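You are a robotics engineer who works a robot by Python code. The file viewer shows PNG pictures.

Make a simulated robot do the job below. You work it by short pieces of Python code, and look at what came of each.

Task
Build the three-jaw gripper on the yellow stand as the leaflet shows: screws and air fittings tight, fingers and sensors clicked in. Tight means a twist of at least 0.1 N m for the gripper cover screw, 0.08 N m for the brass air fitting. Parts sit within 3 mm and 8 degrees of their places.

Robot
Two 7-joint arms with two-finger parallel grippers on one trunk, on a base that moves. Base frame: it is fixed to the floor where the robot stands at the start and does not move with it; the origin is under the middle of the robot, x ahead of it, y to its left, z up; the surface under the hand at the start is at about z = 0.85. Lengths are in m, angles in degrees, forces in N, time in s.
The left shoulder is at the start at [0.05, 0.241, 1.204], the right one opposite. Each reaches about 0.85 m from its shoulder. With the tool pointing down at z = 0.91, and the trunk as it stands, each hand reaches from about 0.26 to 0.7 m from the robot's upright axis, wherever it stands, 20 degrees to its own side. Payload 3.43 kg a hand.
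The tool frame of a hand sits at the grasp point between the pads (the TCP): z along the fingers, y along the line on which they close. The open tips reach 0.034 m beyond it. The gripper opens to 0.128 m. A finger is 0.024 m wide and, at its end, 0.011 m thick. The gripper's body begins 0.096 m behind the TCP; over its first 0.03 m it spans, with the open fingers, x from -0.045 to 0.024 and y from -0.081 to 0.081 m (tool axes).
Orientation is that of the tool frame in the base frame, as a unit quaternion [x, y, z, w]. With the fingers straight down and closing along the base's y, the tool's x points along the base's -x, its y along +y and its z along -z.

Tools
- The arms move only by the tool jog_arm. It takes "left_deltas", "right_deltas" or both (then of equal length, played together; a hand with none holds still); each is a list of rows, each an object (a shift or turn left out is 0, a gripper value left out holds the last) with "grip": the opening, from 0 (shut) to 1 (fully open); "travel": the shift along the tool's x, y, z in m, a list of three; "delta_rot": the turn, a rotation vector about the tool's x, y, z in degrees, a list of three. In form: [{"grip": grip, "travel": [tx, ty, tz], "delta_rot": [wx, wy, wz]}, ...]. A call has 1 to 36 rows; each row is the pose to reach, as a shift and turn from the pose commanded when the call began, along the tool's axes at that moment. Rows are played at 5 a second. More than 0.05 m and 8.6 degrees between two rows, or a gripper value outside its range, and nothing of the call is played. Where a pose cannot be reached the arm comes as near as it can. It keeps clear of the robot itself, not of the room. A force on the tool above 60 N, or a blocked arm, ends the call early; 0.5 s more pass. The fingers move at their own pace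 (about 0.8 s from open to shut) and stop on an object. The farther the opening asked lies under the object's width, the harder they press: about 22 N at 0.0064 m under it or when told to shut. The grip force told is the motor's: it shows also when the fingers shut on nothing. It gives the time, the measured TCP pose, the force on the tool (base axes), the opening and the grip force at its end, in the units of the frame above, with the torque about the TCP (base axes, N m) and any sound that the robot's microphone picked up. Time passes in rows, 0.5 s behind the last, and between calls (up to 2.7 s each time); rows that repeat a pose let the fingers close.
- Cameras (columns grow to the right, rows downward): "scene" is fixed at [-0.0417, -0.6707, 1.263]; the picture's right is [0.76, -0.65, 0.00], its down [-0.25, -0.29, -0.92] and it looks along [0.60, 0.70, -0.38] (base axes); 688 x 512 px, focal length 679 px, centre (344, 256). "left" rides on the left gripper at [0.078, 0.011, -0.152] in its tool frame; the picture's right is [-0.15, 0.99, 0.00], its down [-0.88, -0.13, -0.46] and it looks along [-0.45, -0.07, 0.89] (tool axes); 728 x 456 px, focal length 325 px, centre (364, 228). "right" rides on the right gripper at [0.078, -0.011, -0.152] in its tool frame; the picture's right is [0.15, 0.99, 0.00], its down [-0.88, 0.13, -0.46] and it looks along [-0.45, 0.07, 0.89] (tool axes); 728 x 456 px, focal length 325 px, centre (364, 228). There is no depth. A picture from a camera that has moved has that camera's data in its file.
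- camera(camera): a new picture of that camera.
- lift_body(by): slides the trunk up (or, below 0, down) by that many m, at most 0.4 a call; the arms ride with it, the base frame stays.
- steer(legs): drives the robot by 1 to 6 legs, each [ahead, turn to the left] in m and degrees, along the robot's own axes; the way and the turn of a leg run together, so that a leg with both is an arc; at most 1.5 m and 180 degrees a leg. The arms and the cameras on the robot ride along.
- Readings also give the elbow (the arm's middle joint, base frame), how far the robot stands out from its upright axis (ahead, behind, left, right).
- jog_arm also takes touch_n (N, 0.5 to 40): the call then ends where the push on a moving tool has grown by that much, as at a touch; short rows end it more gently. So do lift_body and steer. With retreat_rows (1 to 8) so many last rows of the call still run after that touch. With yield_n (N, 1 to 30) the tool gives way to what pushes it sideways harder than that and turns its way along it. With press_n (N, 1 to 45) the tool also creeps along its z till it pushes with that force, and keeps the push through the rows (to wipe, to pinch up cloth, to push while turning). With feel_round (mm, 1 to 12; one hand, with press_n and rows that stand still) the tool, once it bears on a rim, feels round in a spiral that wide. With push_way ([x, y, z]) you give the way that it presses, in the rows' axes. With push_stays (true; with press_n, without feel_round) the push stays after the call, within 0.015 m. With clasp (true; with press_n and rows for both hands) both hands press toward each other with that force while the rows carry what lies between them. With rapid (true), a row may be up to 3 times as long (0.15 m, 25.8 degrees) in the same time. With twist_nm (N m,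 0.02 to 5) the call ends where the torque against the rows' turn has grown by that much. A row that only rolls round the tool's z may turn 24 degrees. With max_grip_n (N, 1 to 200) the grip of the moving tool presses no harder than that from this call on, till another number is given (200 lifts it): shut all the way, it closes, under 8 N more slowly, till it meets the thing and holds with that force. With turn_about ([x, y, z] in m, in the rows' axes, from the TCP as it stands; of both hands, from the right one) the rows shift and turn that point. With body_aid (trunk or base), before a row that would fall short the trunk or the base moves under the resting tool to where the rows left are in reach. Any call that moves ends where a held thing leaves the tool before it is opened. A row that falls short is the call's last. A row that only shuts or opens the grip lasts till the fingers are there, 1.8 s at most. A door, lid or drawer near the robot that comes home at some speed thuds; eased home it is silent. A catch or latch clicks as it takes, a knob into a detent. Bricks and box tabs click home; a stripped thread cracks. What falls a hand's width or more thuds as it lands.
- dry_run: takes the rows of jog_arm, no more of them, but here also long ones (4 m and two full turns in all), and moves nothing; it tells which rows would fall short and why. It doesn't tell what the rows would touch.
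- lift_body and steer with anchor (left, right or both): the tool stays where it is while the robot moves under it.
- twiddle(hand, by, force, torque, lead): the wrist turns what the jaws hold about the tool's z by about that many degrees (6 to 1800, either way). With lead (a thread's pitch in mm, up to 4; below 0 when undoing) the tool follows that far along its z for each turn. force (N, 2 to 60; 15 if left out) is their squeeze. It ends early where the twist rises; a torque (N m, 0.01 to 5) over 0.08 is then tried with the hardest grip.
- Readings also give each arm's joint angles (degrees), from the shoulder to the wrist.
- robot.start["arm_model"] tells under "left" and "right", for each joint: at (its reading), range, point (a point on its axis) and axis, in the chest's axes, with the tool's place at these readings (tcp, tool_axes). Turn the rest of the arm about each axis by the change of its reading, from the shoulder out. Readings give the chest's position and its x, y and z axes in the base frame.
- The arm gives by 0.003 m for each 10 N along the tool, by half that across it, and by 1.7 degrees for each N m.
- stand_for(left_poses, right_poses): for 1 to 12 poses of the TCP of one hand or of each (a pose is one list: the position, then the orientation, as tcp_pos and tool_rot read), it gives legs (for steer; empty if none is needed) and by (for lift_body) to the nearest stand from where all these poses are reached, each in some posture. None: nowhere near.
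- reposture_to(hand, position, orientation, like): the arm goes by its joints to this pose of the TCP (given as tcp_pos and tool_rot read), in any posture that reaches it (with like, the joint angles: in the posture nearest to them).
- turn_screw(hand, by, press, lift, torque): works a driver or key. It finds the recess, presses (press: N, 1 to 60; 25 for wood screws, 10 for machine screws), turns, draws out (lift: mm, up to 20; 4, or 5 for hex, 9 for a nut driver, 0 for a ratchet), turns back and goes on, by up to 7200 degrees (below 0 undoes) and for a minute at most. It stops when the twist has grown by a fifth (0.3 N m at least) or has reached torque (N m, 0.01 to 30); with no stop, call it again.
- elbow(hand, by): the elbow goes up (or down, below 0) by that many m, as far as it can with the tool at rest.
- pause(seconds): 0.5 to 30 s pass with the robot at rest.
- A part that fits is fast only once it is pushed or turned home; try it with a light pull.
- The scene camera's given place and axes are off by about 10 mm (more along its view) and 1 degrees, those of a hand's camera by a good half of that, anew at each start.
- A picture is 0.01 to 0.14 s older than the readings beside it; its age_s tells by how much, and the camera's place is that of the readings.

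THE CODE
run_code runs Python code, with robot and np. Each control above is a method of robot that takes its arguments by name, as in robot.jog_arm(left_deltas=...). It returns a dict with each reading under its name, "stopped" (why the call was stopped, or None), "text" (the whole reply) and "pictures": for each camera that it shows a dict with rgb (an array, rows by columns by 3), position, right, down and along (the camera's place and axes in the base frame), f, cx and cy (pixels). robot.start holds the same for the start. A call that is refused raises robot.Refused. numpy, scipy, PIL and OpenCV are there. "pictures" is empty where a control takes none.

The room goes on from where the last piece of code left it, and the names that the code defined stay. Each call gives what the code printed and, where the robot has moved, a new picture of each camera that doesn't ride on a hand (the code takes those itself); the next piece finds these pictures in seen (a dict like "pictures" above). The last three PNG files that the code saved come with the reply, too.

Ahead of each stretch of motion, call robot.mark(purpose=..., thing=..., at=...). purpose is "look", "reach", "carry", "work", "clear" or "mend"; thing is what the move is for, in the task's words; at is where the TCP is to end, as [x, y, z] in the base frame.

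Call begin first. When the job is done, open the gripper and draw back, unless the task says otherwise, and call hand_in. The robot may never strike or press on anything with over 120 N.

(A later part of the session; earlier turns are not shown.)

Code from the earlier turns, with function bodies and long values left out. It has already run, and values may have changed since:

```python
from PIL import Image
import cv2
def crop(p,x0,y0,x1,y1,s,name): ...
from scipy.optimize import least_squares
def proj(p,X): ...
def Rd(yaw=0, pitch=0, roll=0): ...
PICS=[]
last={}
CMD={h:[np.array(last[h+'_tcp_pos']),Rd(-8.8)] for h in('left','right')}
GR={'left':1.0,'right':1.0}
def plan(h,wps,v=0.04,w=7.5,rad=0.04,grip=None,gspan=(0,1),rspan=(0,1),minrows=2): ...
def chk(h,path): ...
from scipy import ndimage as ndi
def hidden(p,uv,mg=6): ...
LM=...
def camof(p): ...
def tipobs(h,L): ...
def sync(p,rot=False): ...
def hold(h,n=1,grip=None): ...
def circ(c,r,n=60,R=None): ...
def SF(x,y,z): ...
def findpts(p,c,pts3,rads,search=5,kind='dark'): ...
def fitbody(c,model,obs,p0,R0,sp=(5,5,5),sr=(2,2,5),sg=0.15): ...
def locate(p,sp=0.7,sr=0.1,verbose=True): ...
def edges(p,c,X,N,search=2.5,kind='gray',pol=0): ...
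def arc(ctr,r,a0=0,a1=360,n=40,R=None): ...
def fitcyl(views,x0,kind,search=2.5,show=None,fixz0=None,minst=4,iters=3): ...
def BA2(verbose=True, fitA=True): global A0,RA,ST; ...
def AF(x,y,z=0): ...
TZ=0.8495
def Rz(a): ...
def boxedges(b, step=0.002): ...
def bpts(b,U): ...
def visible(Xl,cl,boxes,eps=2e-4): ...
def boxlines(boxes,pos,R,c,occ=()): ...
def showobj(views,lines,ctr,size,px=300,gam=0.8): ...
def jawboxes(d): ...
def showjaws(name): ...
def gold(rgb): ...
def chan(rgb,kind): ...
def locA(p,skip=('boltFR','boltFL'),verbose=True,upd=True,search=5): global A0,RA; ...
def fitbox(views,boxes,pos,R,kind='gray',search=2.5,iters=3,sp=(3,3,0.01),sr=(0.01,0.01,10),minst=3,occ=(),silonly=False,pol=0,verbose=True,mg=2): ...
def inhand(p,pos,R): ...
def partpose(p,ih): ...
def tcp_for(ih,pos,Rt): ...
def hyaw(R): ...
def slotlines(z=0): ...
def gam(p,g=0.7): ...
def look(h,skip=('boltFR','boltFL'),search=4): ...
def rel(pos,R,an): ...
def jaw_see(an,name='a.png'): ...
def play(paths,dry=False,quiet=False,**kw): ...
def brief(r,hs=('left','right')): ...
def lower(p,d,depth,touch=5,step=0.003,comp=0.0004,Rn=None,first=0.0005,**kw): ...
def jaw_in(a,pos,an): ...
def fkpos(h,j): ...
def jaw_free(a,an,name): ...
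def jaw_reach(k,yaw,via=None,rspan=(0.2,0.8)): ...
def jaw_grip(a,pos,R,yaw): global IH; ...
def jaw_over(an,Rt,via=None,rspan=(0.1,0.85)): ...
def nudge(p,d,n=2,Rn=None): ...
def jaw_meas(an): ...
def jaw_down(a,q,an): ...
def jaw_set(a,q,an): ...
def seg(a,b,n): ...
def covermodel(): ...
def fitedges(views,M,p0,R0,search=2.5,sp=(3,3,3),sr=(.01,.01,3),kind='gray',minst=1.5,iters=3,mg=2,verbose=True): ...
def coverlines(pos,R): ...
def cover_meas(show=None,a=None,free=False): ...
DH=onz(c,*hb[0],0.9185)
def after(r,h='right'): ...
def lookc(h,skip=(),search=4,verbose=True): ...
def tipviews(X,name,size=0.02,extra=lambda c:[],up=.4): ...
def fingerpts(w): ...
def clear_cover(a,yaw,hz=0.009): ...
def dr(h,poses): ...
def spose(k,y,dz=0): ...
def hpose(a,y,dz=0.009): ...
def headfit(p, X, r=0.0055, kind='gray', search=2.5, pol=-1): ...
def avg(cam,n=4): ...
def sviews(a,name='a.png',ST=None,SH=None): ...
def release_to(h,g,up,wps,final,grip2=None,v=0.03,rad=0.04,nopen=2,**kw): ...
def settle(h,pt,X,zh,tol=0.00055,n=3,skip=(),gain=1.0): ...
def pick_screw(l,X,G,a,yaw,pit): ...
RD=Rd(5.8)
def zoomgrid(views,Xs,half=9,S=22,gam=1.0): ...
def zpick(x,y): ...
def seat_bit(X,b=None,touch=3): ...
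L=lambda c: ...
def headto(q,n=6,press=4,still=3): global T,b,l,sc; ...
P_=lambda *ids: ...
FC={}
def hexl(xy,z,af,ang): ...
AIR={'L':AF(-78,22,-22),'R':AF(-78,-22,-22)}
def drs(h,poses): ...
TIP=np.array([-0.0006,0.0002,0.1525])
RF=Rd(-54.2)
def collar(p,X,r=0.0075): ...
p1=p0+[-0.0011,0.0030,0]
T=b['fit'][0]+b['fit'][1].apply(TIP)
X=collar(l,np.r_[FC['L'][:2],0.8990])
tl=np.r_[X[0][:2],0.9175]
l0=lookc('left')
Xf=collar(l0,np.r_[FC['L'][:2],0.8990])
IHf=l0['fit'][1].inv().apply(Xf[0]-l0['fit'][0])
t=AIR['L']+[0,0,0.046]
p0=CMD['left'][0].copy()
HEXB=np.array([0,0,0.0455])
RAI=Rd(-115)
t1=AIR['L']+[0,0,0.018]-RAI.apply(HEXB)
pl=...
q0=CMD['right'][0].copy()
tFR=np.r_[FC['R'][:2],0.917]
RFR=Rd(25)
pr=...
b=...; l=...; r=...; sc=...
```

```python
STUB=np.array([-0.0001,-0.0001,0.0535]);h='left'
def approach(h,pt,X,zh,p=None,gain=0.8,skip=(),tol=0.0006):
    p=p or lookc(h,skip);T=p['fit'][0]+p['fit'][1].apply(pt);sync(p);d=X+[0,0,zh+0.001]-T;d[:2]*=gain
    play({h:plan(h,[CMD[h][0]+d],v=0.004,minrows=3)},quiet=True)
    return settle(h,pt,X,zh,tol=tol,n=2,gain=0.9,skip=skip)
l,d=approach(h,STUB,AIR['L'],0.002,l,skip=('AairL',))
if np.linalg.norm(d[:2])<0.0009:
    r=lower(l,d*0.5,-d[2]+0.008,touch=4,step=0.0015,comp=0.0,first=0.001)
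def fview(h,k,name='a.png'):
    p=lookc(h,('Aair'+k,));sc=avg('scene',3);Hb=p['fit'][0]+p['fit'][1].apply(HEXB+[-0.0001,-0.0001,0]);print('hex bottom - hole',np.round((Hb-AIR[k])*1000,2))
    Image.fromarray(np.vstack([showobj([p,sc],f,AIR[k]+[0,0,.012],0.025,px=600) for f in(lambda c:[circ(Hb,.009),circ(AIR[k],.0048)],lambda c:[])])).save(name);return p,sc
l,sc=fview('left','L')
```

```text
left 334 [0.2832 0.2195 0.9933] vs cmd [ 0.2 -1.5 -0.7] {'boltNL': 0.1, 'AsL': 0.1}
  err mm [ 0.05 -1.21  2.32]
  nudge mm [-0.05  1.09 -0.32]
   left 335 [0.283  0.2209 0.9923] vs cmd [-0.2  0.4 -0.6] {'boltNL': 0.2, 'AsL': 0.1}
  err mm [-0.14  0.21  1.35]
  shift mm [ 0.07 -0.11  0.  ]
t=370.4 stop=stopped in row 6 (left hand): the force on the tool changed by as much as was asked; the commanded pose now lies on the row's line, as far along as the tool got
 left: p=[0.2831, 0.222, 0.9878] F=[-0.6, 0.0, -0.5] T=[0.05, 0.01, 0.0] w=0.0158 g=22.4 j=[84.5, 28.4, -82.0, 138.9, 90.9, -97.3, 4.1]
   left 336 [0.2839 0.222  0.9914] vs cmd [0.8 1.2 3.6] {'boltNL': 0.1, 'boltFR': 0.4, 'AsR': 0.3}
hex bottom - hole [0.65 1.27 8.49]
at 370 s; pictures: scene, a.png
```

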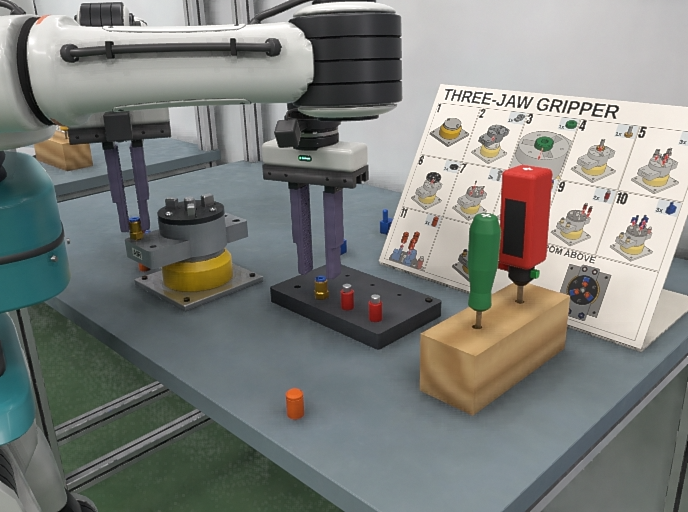

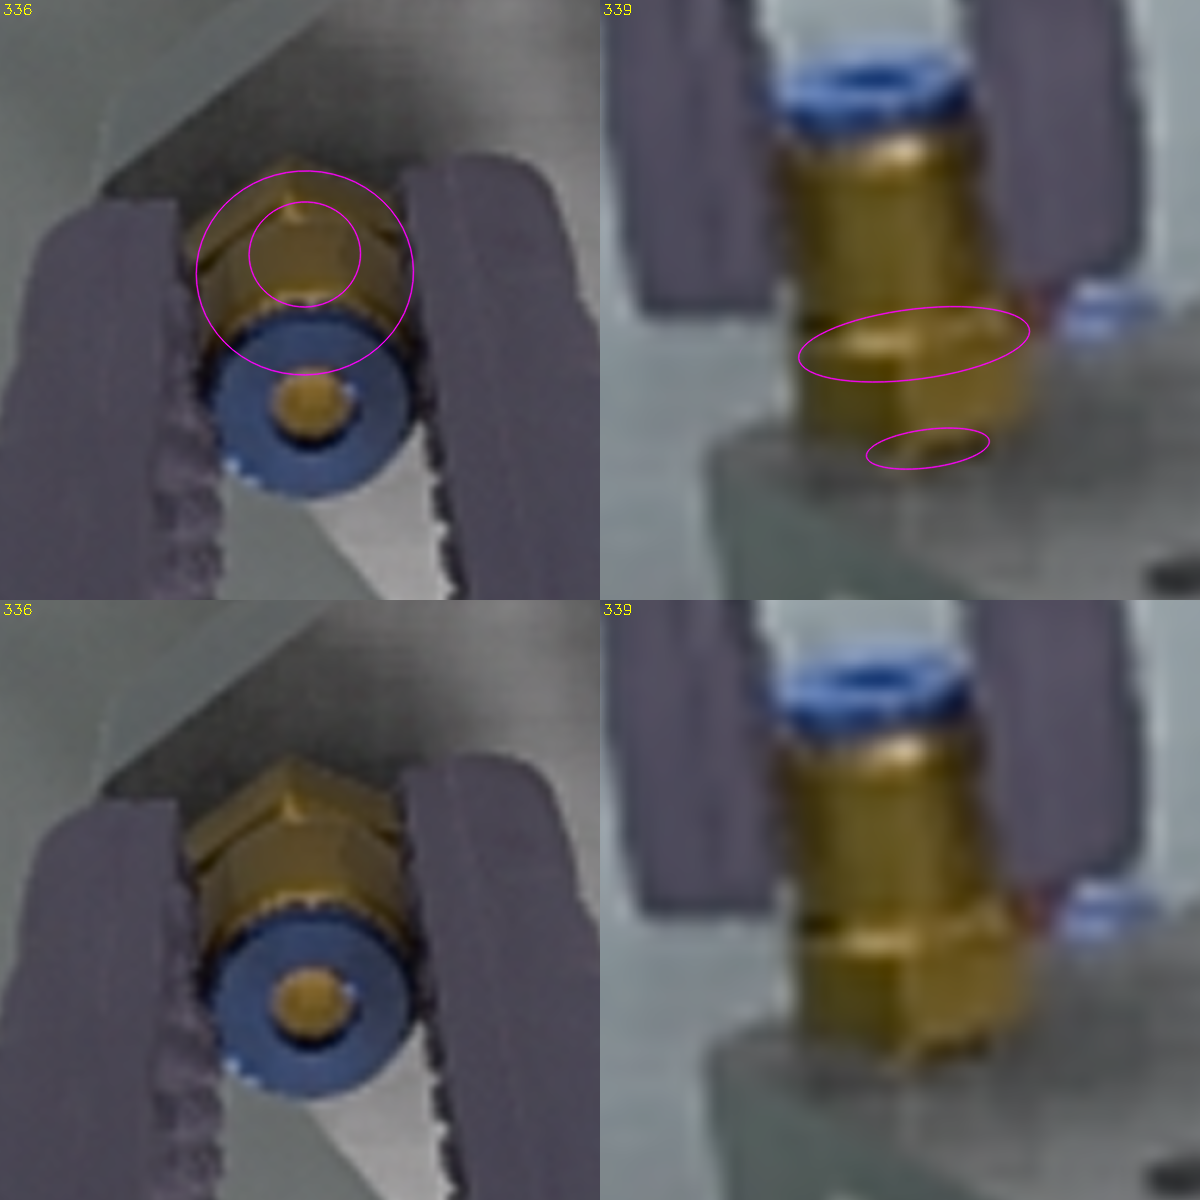

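```python
l=lookc('left',('AairL','boltFR','AsR'))
Hb=l['fit'][0]+l['fit'][1].apply(HEXB);print(np.round((Hb-AIR['L'])*1000,2),np.round((l['fit'][0]-AIR['L'])*1000,2),np.degrees((l['fit'][1]*RAI.inv()).as_rotvec()))
X=collar(l,np.r_[AIR['L'][:2],l['fit'][0][2]-0.0183]);print(X,l['fit'][1].inv().apply(X[0]-l['fit'][0]))
Image.fromarray(l['rgb']).resize((1456,912),Image.BICUBIC).save('b.png')
print(last["left joints allow a turn about the tool's z of"])
```

```text
left 340 [0.2833 0.2215 0.9873] vs cmd [ 0.2  0.6 -0.5] {'boltNL': 0.2, 'AsL': 0.1}
[0.2  0.78 4.34] [ 0.13  0.72 49.84] [ 0.07   -0.0928 -0.0308]
(array([0.2834, 0.2218, 0.969 ]), np.float64(0.007528000871174188), np.int64(40), 0.24897323109113567) [ 0.0003 -0.      0.0183]
[170.0, -90.0]
at 370 s; pictures: b.png
```

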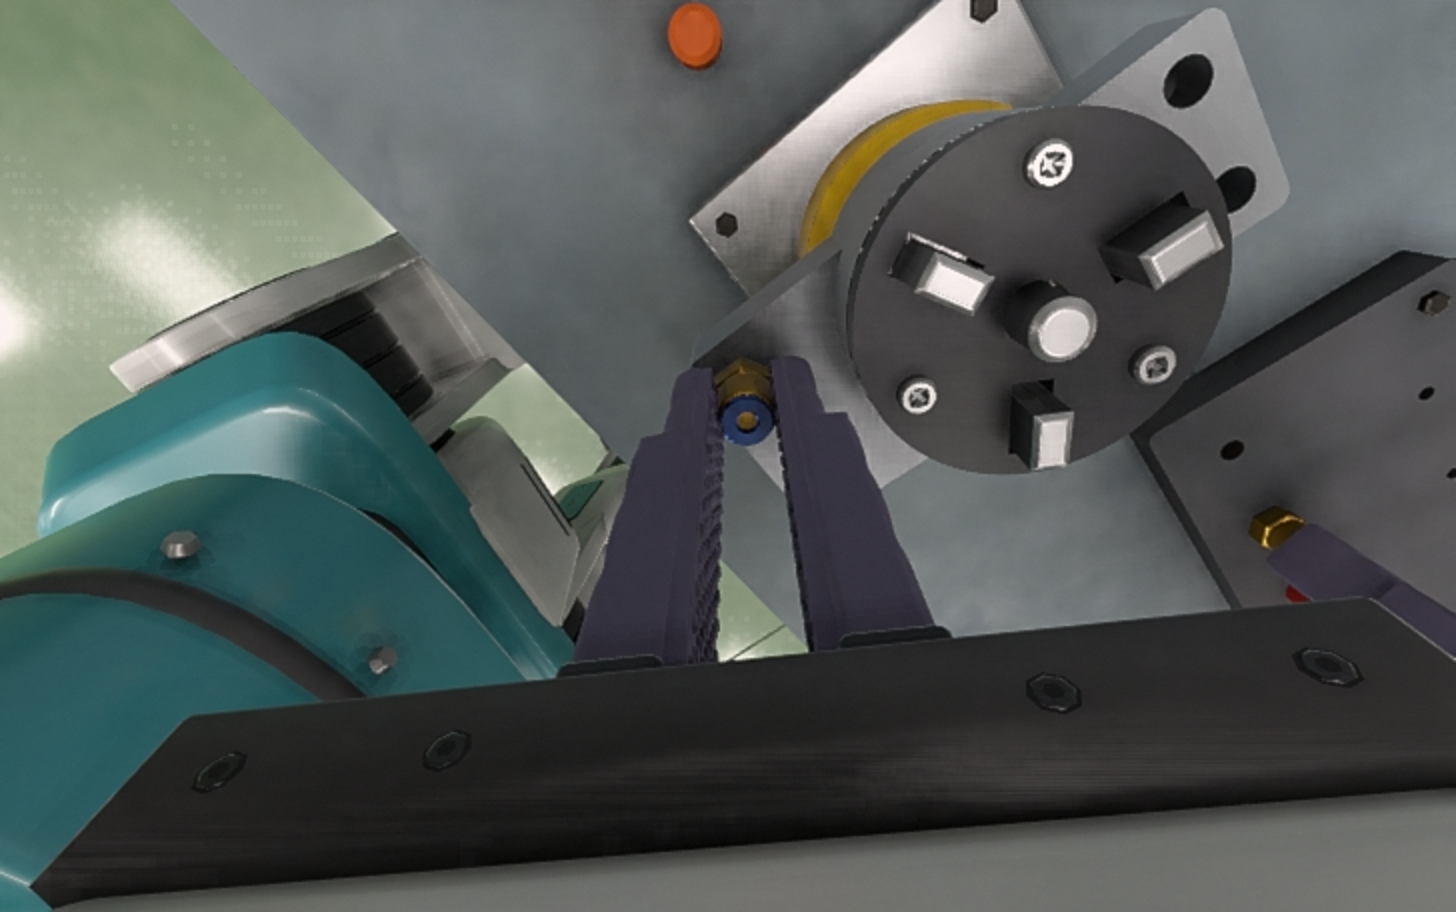

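```python
robot.mark(purpose='work',thing='brass air fitting',at=list(AIR['L']+[0,0,0.0455]))
r=robot.twiddle(hand='left',by=720,force=15,torque=0.15,lead=1.1);after(r,'left');GR['left']=r['left_gripper_width']/0.128
def fview(h,k,name='a.png',skip=()):
    p=lookc(h,('Aair'+k,'boltFR','AsR')+skip);sc=avg('scene',3)
    Image.fromarray(np.vstack([showobj([p,sc],f,AIR[k]+[0,0,.012],0.025,px=600) for f in(lambda c:[circ(AIR[k]+[0,0,z],rr) for z,rr in((0,.009),(0.0277,.0075))],lambda c:[])])).save(name)
    print('tcp - hole',np.round((p['fit'][0]-AIR[k])*1000,2));return p,sc
l,sc=fview('left','L')
```

```text
t=415.0 stop=None
 left: p=[0.2838, 0.2206, 0.9851] F=[-0.7, -0.3, 0.1] T=[0.01, 0.0, 0.02] w=0.0261 g=0.0 j=[78.8, 27.1, -77.8, 139.0, 88.4, -102.8, 3.8]
 fingers rolled: 720.0 | strokes: 6
  lean deg [ 0.43 -0.68 -0.  ] yaw -115.67
   left 341 [0.283  0.2213 0.9849] vs cmd [-0.8  0.7 -0.2] {'boltNL': 0.2, 'AsL': 0.1}
tcp - hole [-0.16  0.5  47.5 ]
at 415 s; pictures: scene, a.png
```

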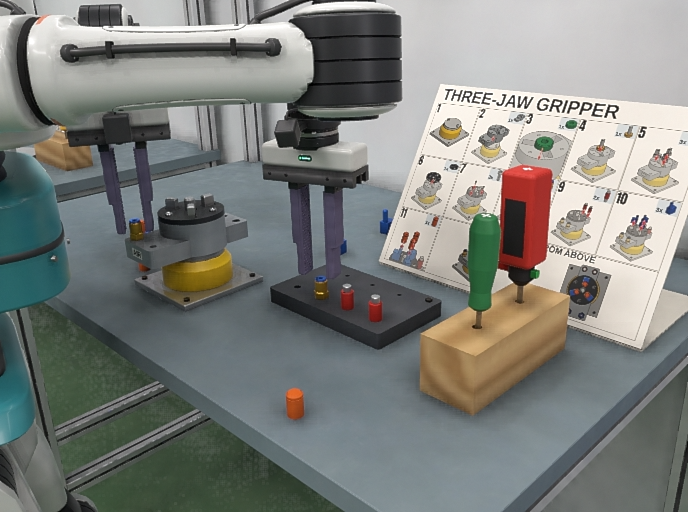

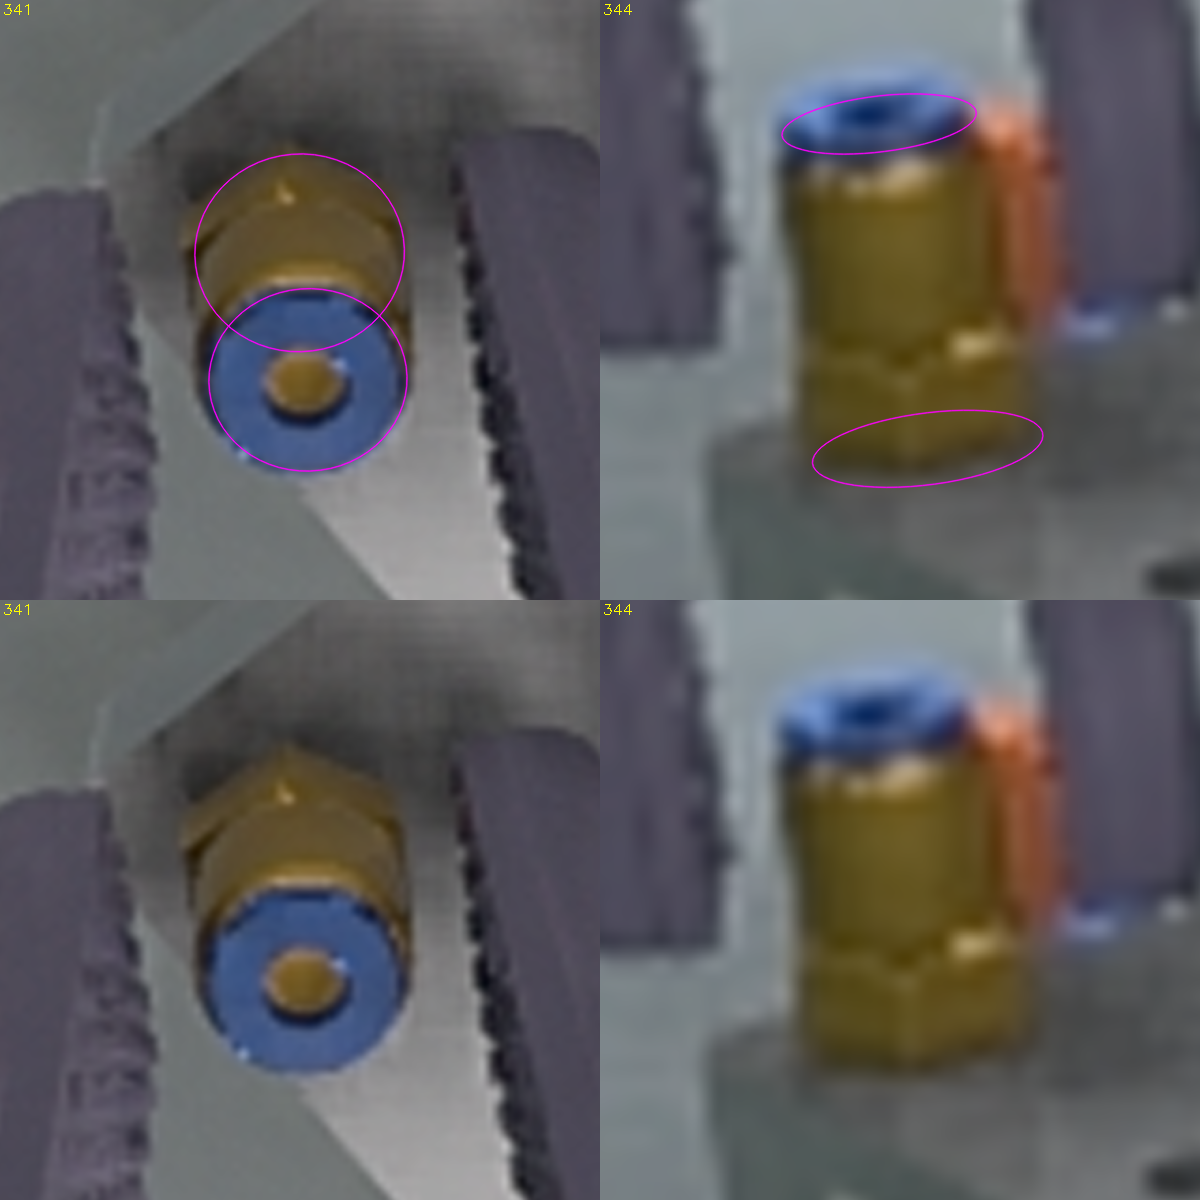

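```python
r=robot.twiddle(hand='left',by=960,force=15,torque=0.15,lead=1.15);after(r,'left');GR['left']=r['left_gripper_width']/0.128
l,sc=fview('left','L')
```

```text
t=448.8 stop=the twist at the wrist rose to the torque asked for
 left: p=[0.2845, 0.2202, 0.984] F=[0.4, -0.5, 0.2] T=[0.0, -0.01, 0.02] w=0.0262 g=0.0 j=[78.3, 27.1, -77.5, 139.2, 87.8, -103.1, -36.3]
 fingers rolled: 392.0 | strokes: 5 | stopped: the twist at the wrist rose to the torque asked for
  lean deg [ 0.42 -0.85  0.  ] yaw -155.76
   left 345 [0.2835 0.2208 0.9841] vs cmd [-1.   0.6  0.1] {'boltNL': 0.2, 'or1': 0.6}
tcp - hole [ 0.36  0.07 46.66]
at 449 s; pictures: scene, a.png
```

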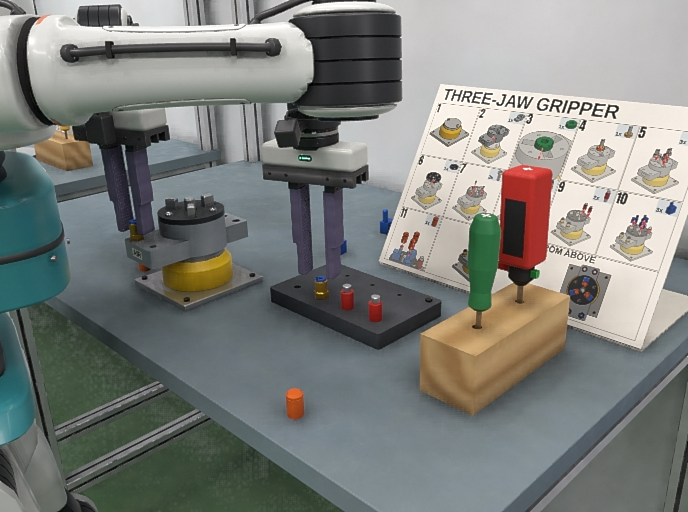

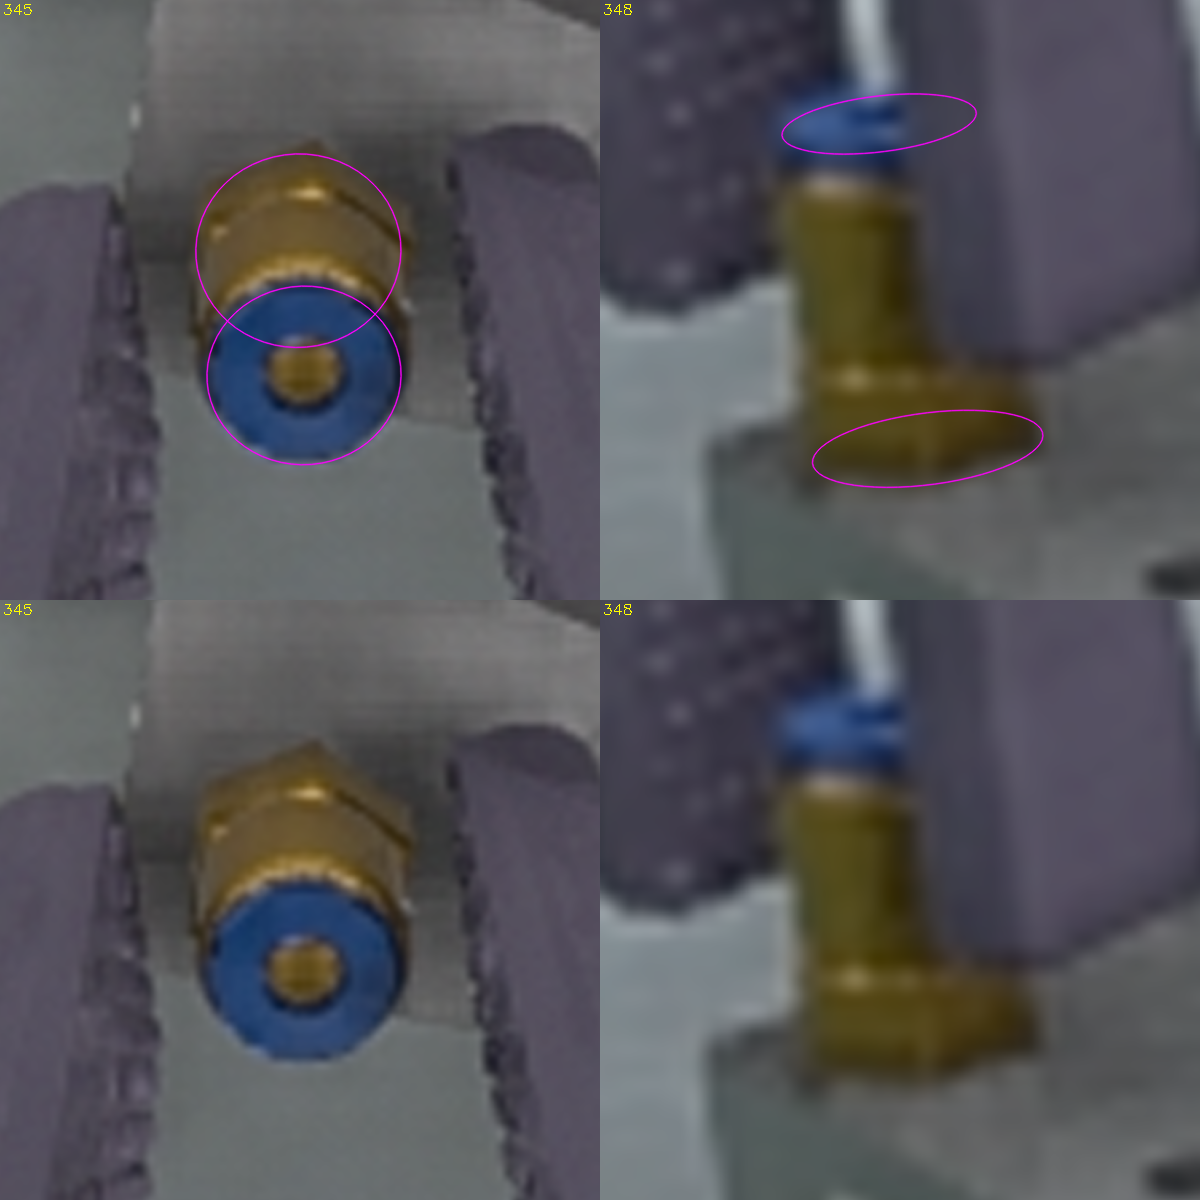

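```python
LM.pop('AairL',None)
BL={1:np.array([0.352,0.370,0.868]),2:np.array([0.594,0.156,0.868]),3:np.array([0.73,0.18,0.868])}
rows=[showobj(P_(109,200,202,62),lambda c:[],BL[1],0.03,px=450),showobj(P_(104,176,319,201),lambda c:[],BL[2],0.03,px=450),showobj(P_(138,176,47,201),lambda c:[],BL[3],0.03,px=450)]
Image.fromarray(np.vstack(rows)).save('a.png')
t=AIR['R']+[0,0,0.048]
drs('right',[(t+[0.1,-0.1,0.08],Rd(25))]);
```

```text
every row is in reach
at 449 s; pictures: scene, a.png
```

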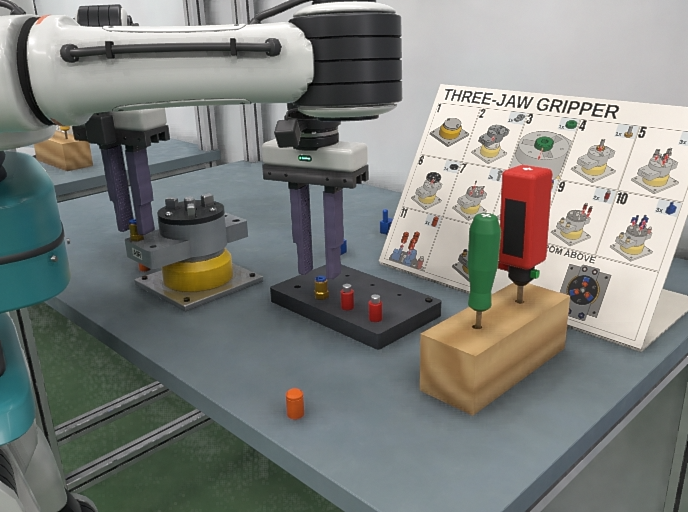

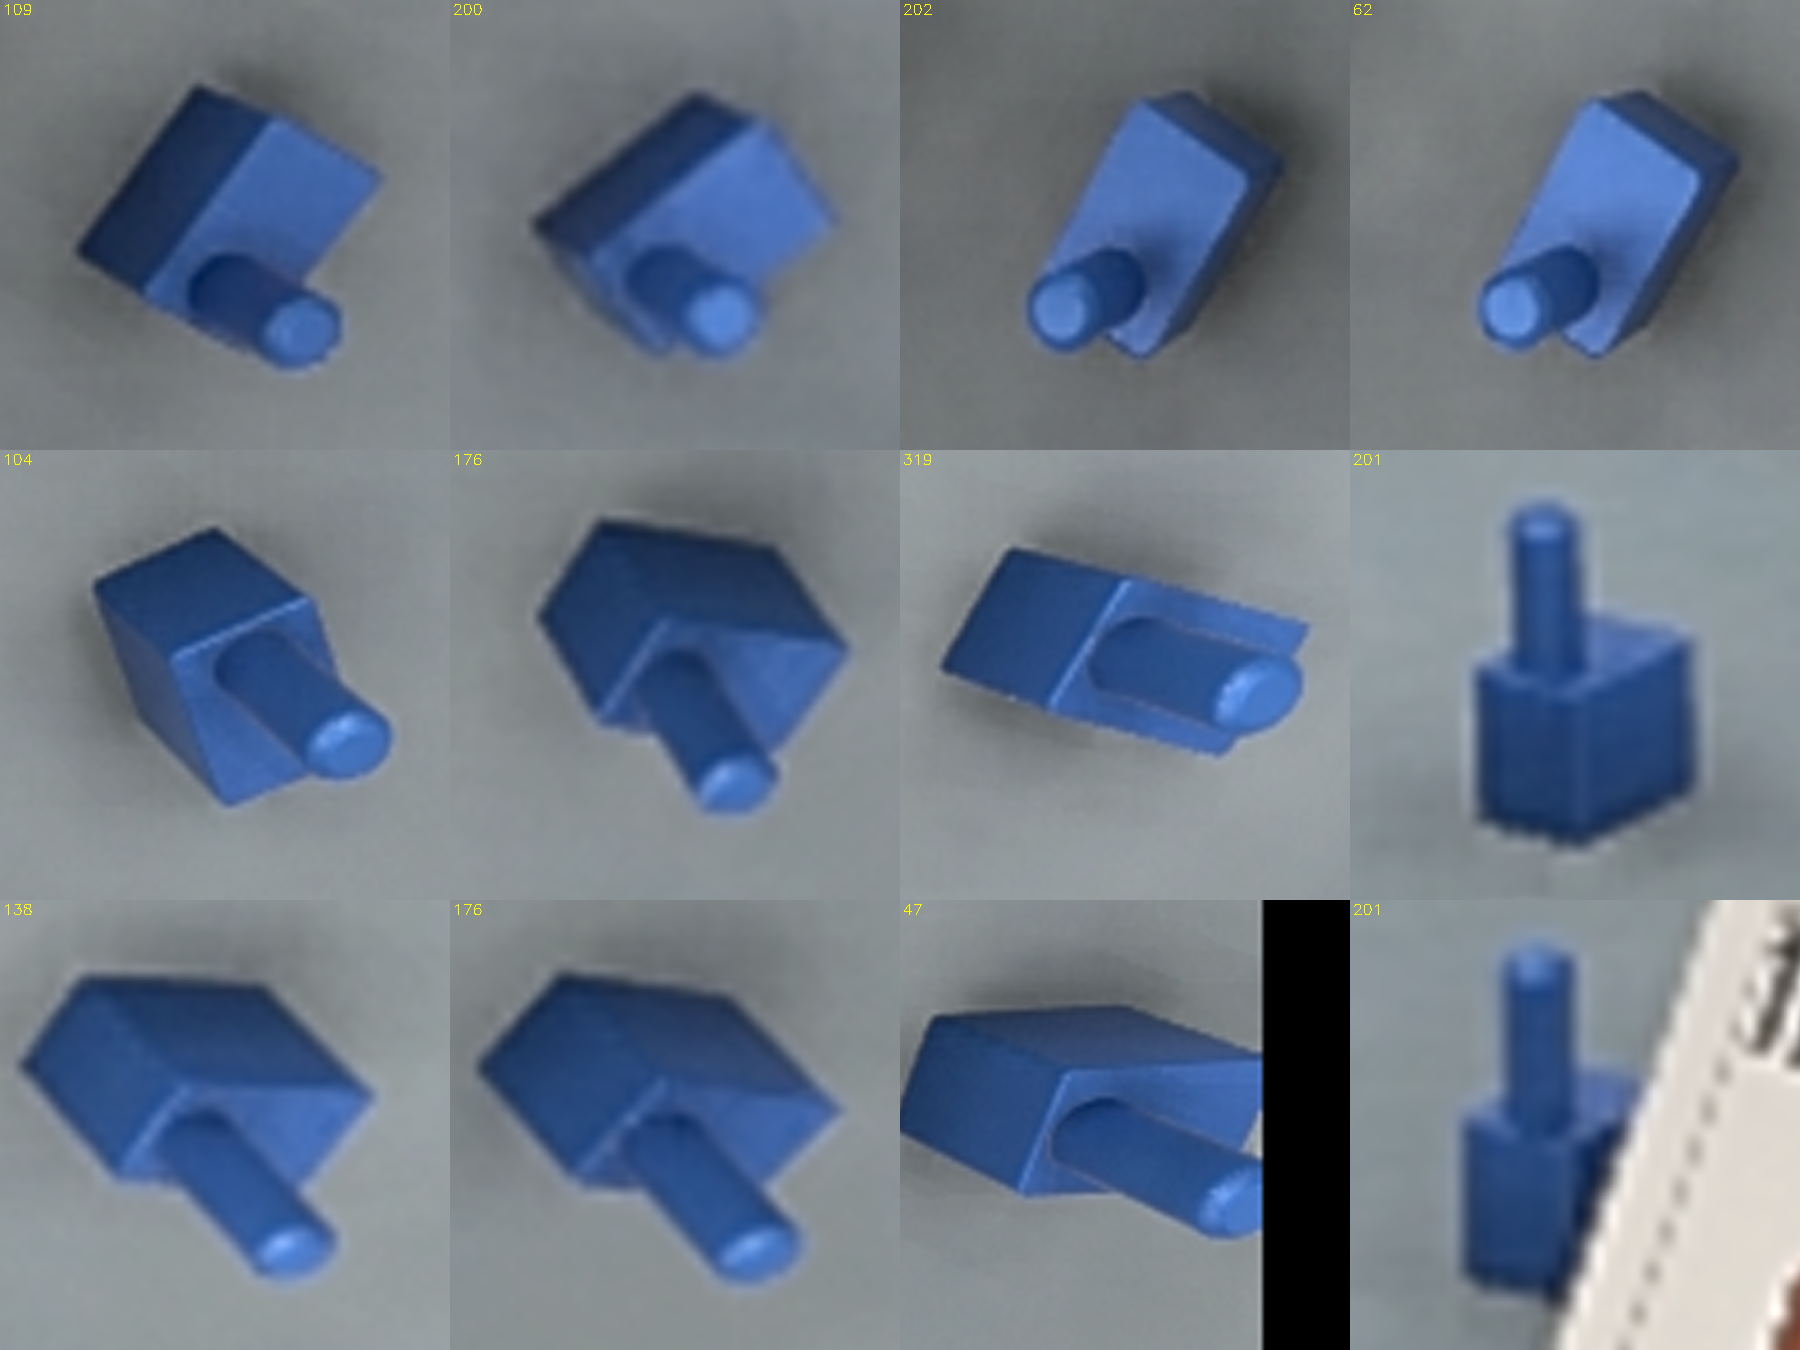

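```python
def contour(p,X,rad,kind='blue',U=4):
    c=camof(p);uv=proj(c,X);hw=int(rad*c['f']/((X-c['position'])@c['along'])*1.25)+4
    H,W=p['rgb'].shape[:2];u0,v0=max(0,int(uv[0])-hw),max(0,int(uv[1])-hw);u1,v1=min(W,int(uv[0])+hw),min(H,int(uv[1])+hw)
    f=p['rgb'][v0:v1,u0:u1].astype('f4')
    g={'blue':f[...,2]-(f[...,0]+f[...,1])/2,'orange':f[...,0]-f[...,2],'red':f[...,0]-(f[...,1]+f[...,2])/2}[kind]
    g=cv2.resize(g,None,fx=U,fy=U,interpolation=cv2.INTER_CUBIC)
    bg=np.percentile(g,20);m0=g>bg+0.3*(np.percentile(g,98)-bg)
    fgl=ndi.maximum_filter(ndi.gaussian_filter(g,U*.7),size=4*U+1)
    m=(g>(fgl+bg)/2)&ndi.binary_dilation(m0,iterations=2)|ndi.binary_erosion(m0,iterations=int(1.5*U))
    lab,n=ndi.label(m);m=ndi.binary_fill_holes(lab==np.argmax(np.bincount(lab.ravel())[1:])+1)
    C=max(cv2.findContours(m.astype('u1'),cv2.RETR_EXTERNAL,cv2.CHAIN_APPROX_NONE)[0],key=len)[::U,0,:]
    P=(C+.5)/U+[u0,v0]
    ok=(P[:,0]>u0+1.5)&(P[:,0]<u1-1.5)&(P[:,1]>v0+1.5)&(P[:,1]<v1-1.5)&~np.array([hidden(p,u,2) for u in P])
    return c,P[ok]
def sdhull(Q,P):
    h=cv2.convexHull(np.float32(Q),returnPoints=False).ravel();A=Q[h];B=np.roll(A,-1,0);E=B-A;n=np.stack([E[:,1],-E[:,0]],1);n/=np.linalg.norm(n,axis=1)[:,None]+1e-12
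    n*=np.sign(((A-A.mean(0))*n).sum(1))[:,None]
    return (P@n.T-(A*n).sum(1)).max(1)
def bluepts(D):
    L,W,H,po,pr,ph=D   # origin: middle of the block's underside, +x toward the pin
    B=np.array([[x*L/2,y*W/2,z*H] for x in(-1,1) for y in(-1,1) for z in(0,1)])
    t=np.linspace(0,2*np.pi,28,endpoint=False);ring=lambda r,z:np.stack([po+r*np.cos(t),r*np.sin(t),0*t+z],1)
    return B,np.vstack([ring(pr,H),ring(pr,ph-.0012),ring(pr-.0012,ph)])
def blueres(D,pos,R,c,P): B,Q=bluepts(D);return np.minimum(sdhull(proj(c,pos+R.apply(B)),P),sdhull(proj(c,pos+R.apply(Q)),P))
VB={1:(109,200,202,62),2:(104,176,319,201,138,202,47),3:(138,176,47)}
CB={k:[contour(PICS[i],BL[k]+[0,0,.002],0.03) for i in VB[k]] for k in VB}
x0=np.r_[28,16,21,7,4.5,43,353,371,-30,595,157,190,730,182,190.]
def f(x): return np.concatenate([blueres(x[:6]/1000,np.r_[x[3+3*k:5+3*k]/1000,TZ],Rz(x[5+3*k]),c,P) for k in CB for c,P in CB[k]])
s=least_squares(f,x0,loss='soft_l1',f_scale=1.5);s=least_squares(f,s.x,loss='cauchy',f_scale=.5);print(np.round(s.x,2),np.median(np.abs(s.fun)))
DB=s.x[:6]/1000;BP={k:(np.r_[s.x[3+3*k:5+3*k]/1000,TZ],s.x[5+3*k]) for k in CB}
def bluelines(pos,R,c):
    L,W,H,po,pr,ph=DB;return boxlines([[-L/2,L/2,-W/2,W/2,0,H]],pos,R,c)+[pos+R.apply(circ(np.array([po,0,z]),pr)) for z in(H,ph)]
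rows=[showobj(P_(*(VB[k]+VB[k])[:4]),lambda c,k=k:bluelines(BP[k][0],Rz(BP[k][1]),c),BL[k],0.03,px=450) for k in VB]
Image.fromarray(np.vstack(rows)).save('a.png')
```

```text
[ 25.21  16.6   22.82   7.52   4.44  43.8  352.07 372.43 -31.29 596.73 158.73 193.86 729.02 180.87 195.33] 0.3017733196542167
at 449 s; pictures: a.png
```

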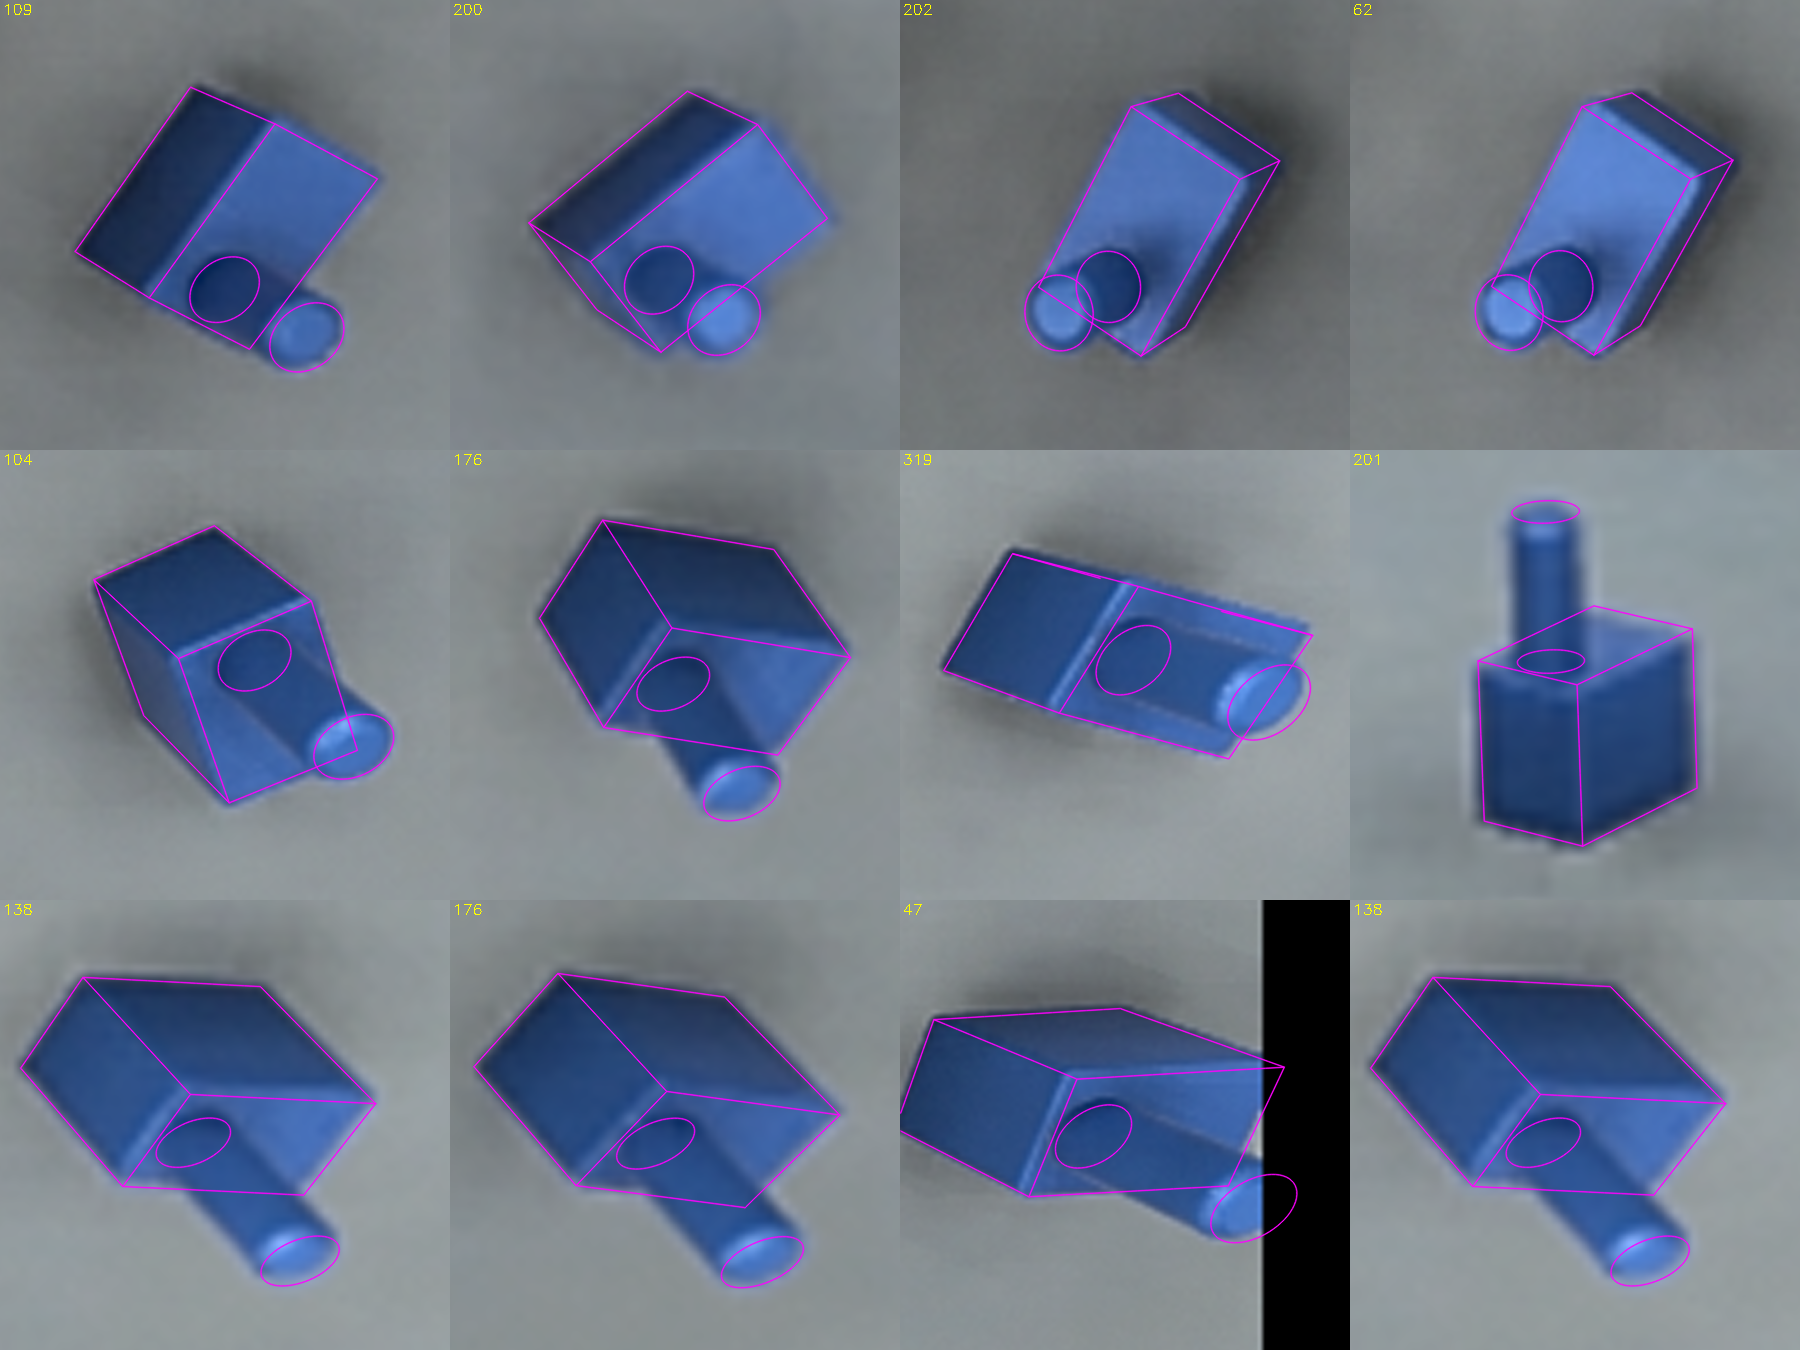

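```python
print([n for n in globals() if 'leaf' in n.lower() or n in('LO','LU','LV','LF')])
cands=[]
for p in PICS:
    if p['cam']=='right' and p['id']<104:
        c=camof(p);X=np.array([0.665,-0.21,0.89]);z=(X-c['position'])@c['along'];uv=proj(c,X)
        if z>0.05 and 10<uv[0]<718 and 10<uv[1]<446 and not hidden(p,uv,15):cands.append((round(float(z),3),p['id'],np.round(uv)))
print(sorted(cands,key=lambda a:a[0])[:12])
crop(PICS[98],110,195,215,285,10,'a.png')
crop(PICS[171],540,55,710,200,7,'b.png')
```

```text
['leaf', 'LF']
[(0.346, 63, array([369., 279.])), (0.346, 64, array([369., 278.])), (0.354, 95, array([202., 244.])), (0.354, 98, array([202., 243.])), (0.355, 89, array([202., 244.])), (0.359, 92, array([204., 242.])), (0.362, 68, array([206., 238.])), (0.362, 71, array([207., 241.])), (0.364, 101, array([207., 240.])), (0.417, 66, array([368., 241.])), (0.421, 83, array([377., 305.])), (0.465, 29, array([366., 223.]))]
at 449 s; pictures: a.png, b.png
```

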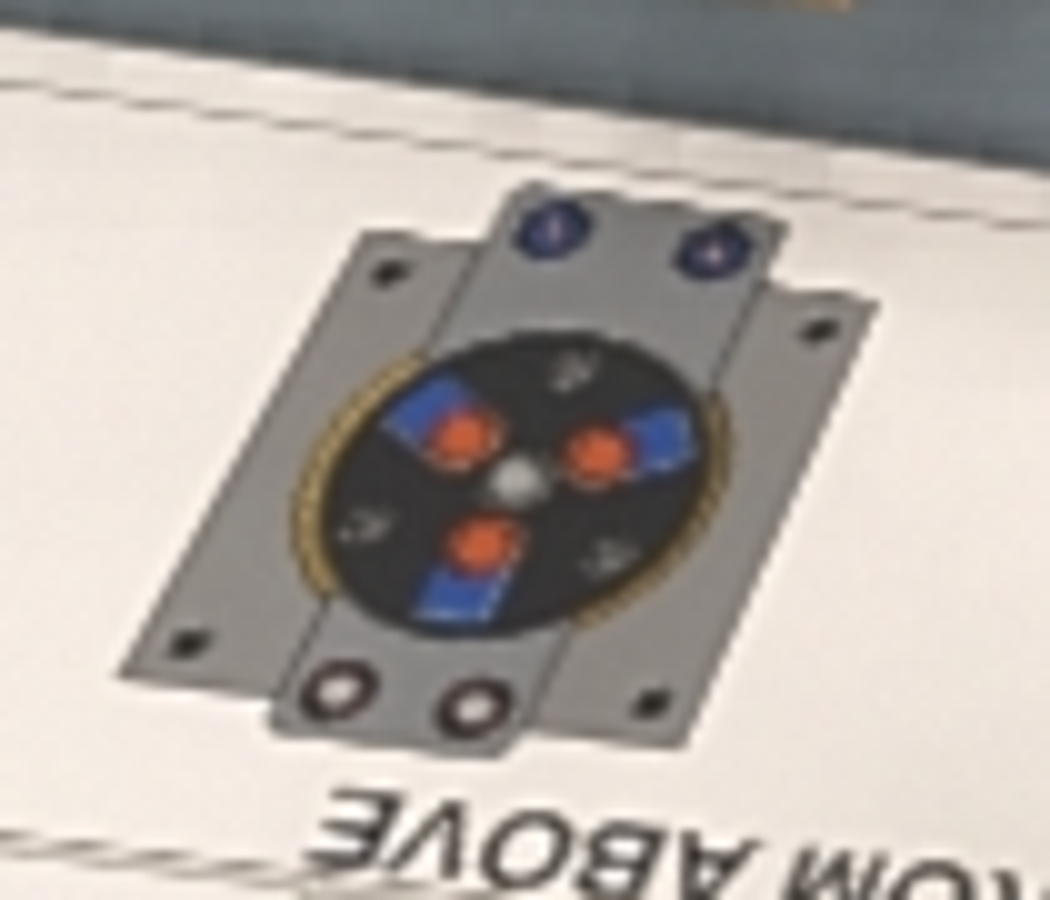

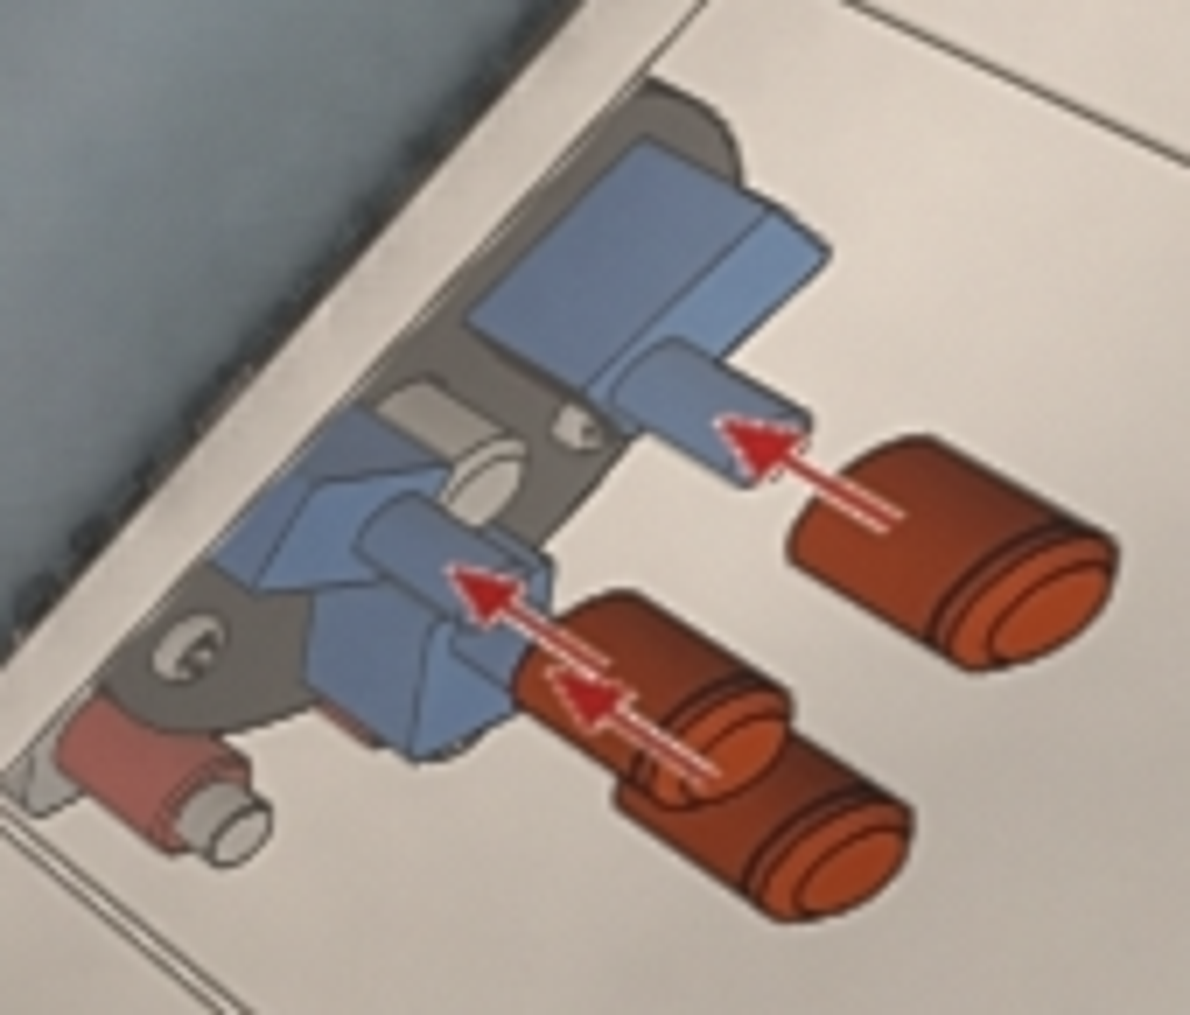

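```python
src=np.float32([(553,228),(714,252),(340,690),(474,708),(573,372),(366,525),(607,558),(517,481)])
dst=np.float32([(-78,-22),(-78,22),(66,-17),(66,17),(-36,0),(18,-31.2),(18,31.2),(0,0)])
Hm,_=cv2.findHomography(src,dst,0);print(np.round(cv2.perspectiveTransform(src[None],Hm)[0]-dst,1))
q=cv2.perspectiveTransform(np.float32([[(463,437),(598,457),(481,546),(414,615),(494,622),(683,408),(694,457),(385,423),(446,376)]]),Hm)[0];print(np.round(q,1),np.linalg.norm(q,axis=1))
im=np.array(Image.open('a.png')) if False else cv2.resize(np.mean([PICS[i]['rgb'] for i in(98,)],0).astype('u1')[195:285,110:215],None,fx=10,fy=10,interpolation=cv2.INTER_CUBIC)
S=np.array([[0,-9,450],[-9,0,450],[0,0,1.]])
out=cv2.warpPerspective(im,S@Hm,(900,900))
for an in(0,120,240):
    for rr,col in((29.5,(0,255,0)),):
        B=Rz(an).apply([[rr+x*12.6,y*8.4,0] for x,y in((1,1),(1,-1),(-1,-1),(-1,1))]);cv2.polylines(out,[np.int32(np.stack([450-9*B[:,1],450-9*B[:,0]],1))],True,col,1)
        c_=Rz(an).apply([rr-7.5,0,0]);cv2.circle(out,(int(450-9*c_[1]),int(450-9*c_[0])),int(9*8.5),col,1)
cv2.circle(out,(450,450),45*9,(255,0,255),1)
Image.fromarray(out).save('a.png')
```

```text
[[-0.1 -0.2]
 [-0.2 -0.6]
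 [-0.1 -0.4]
 [ 0.  -0.2]
 [ 0.7  0.7]
 [ 0.2  0.1]
 [ 0.1  0.3]
 [-0.7  0.2]]
[[-11.3 -18.4]
 [-11.1  17.3]
 [ 19.7  -0.7]
 [ 42.   -8.7]
 [ 41.   11.5]
 [-29.3  32.5]
 [-15.1  41.1]
 [-12.2 -39.1]
 [-28.7 -30.1]] [21.5941 20.5047 19.6921 42.9223 42.5464 43.7567 43.8073 40.9636 41.5457]
at 449 s; pictures: a.png
```

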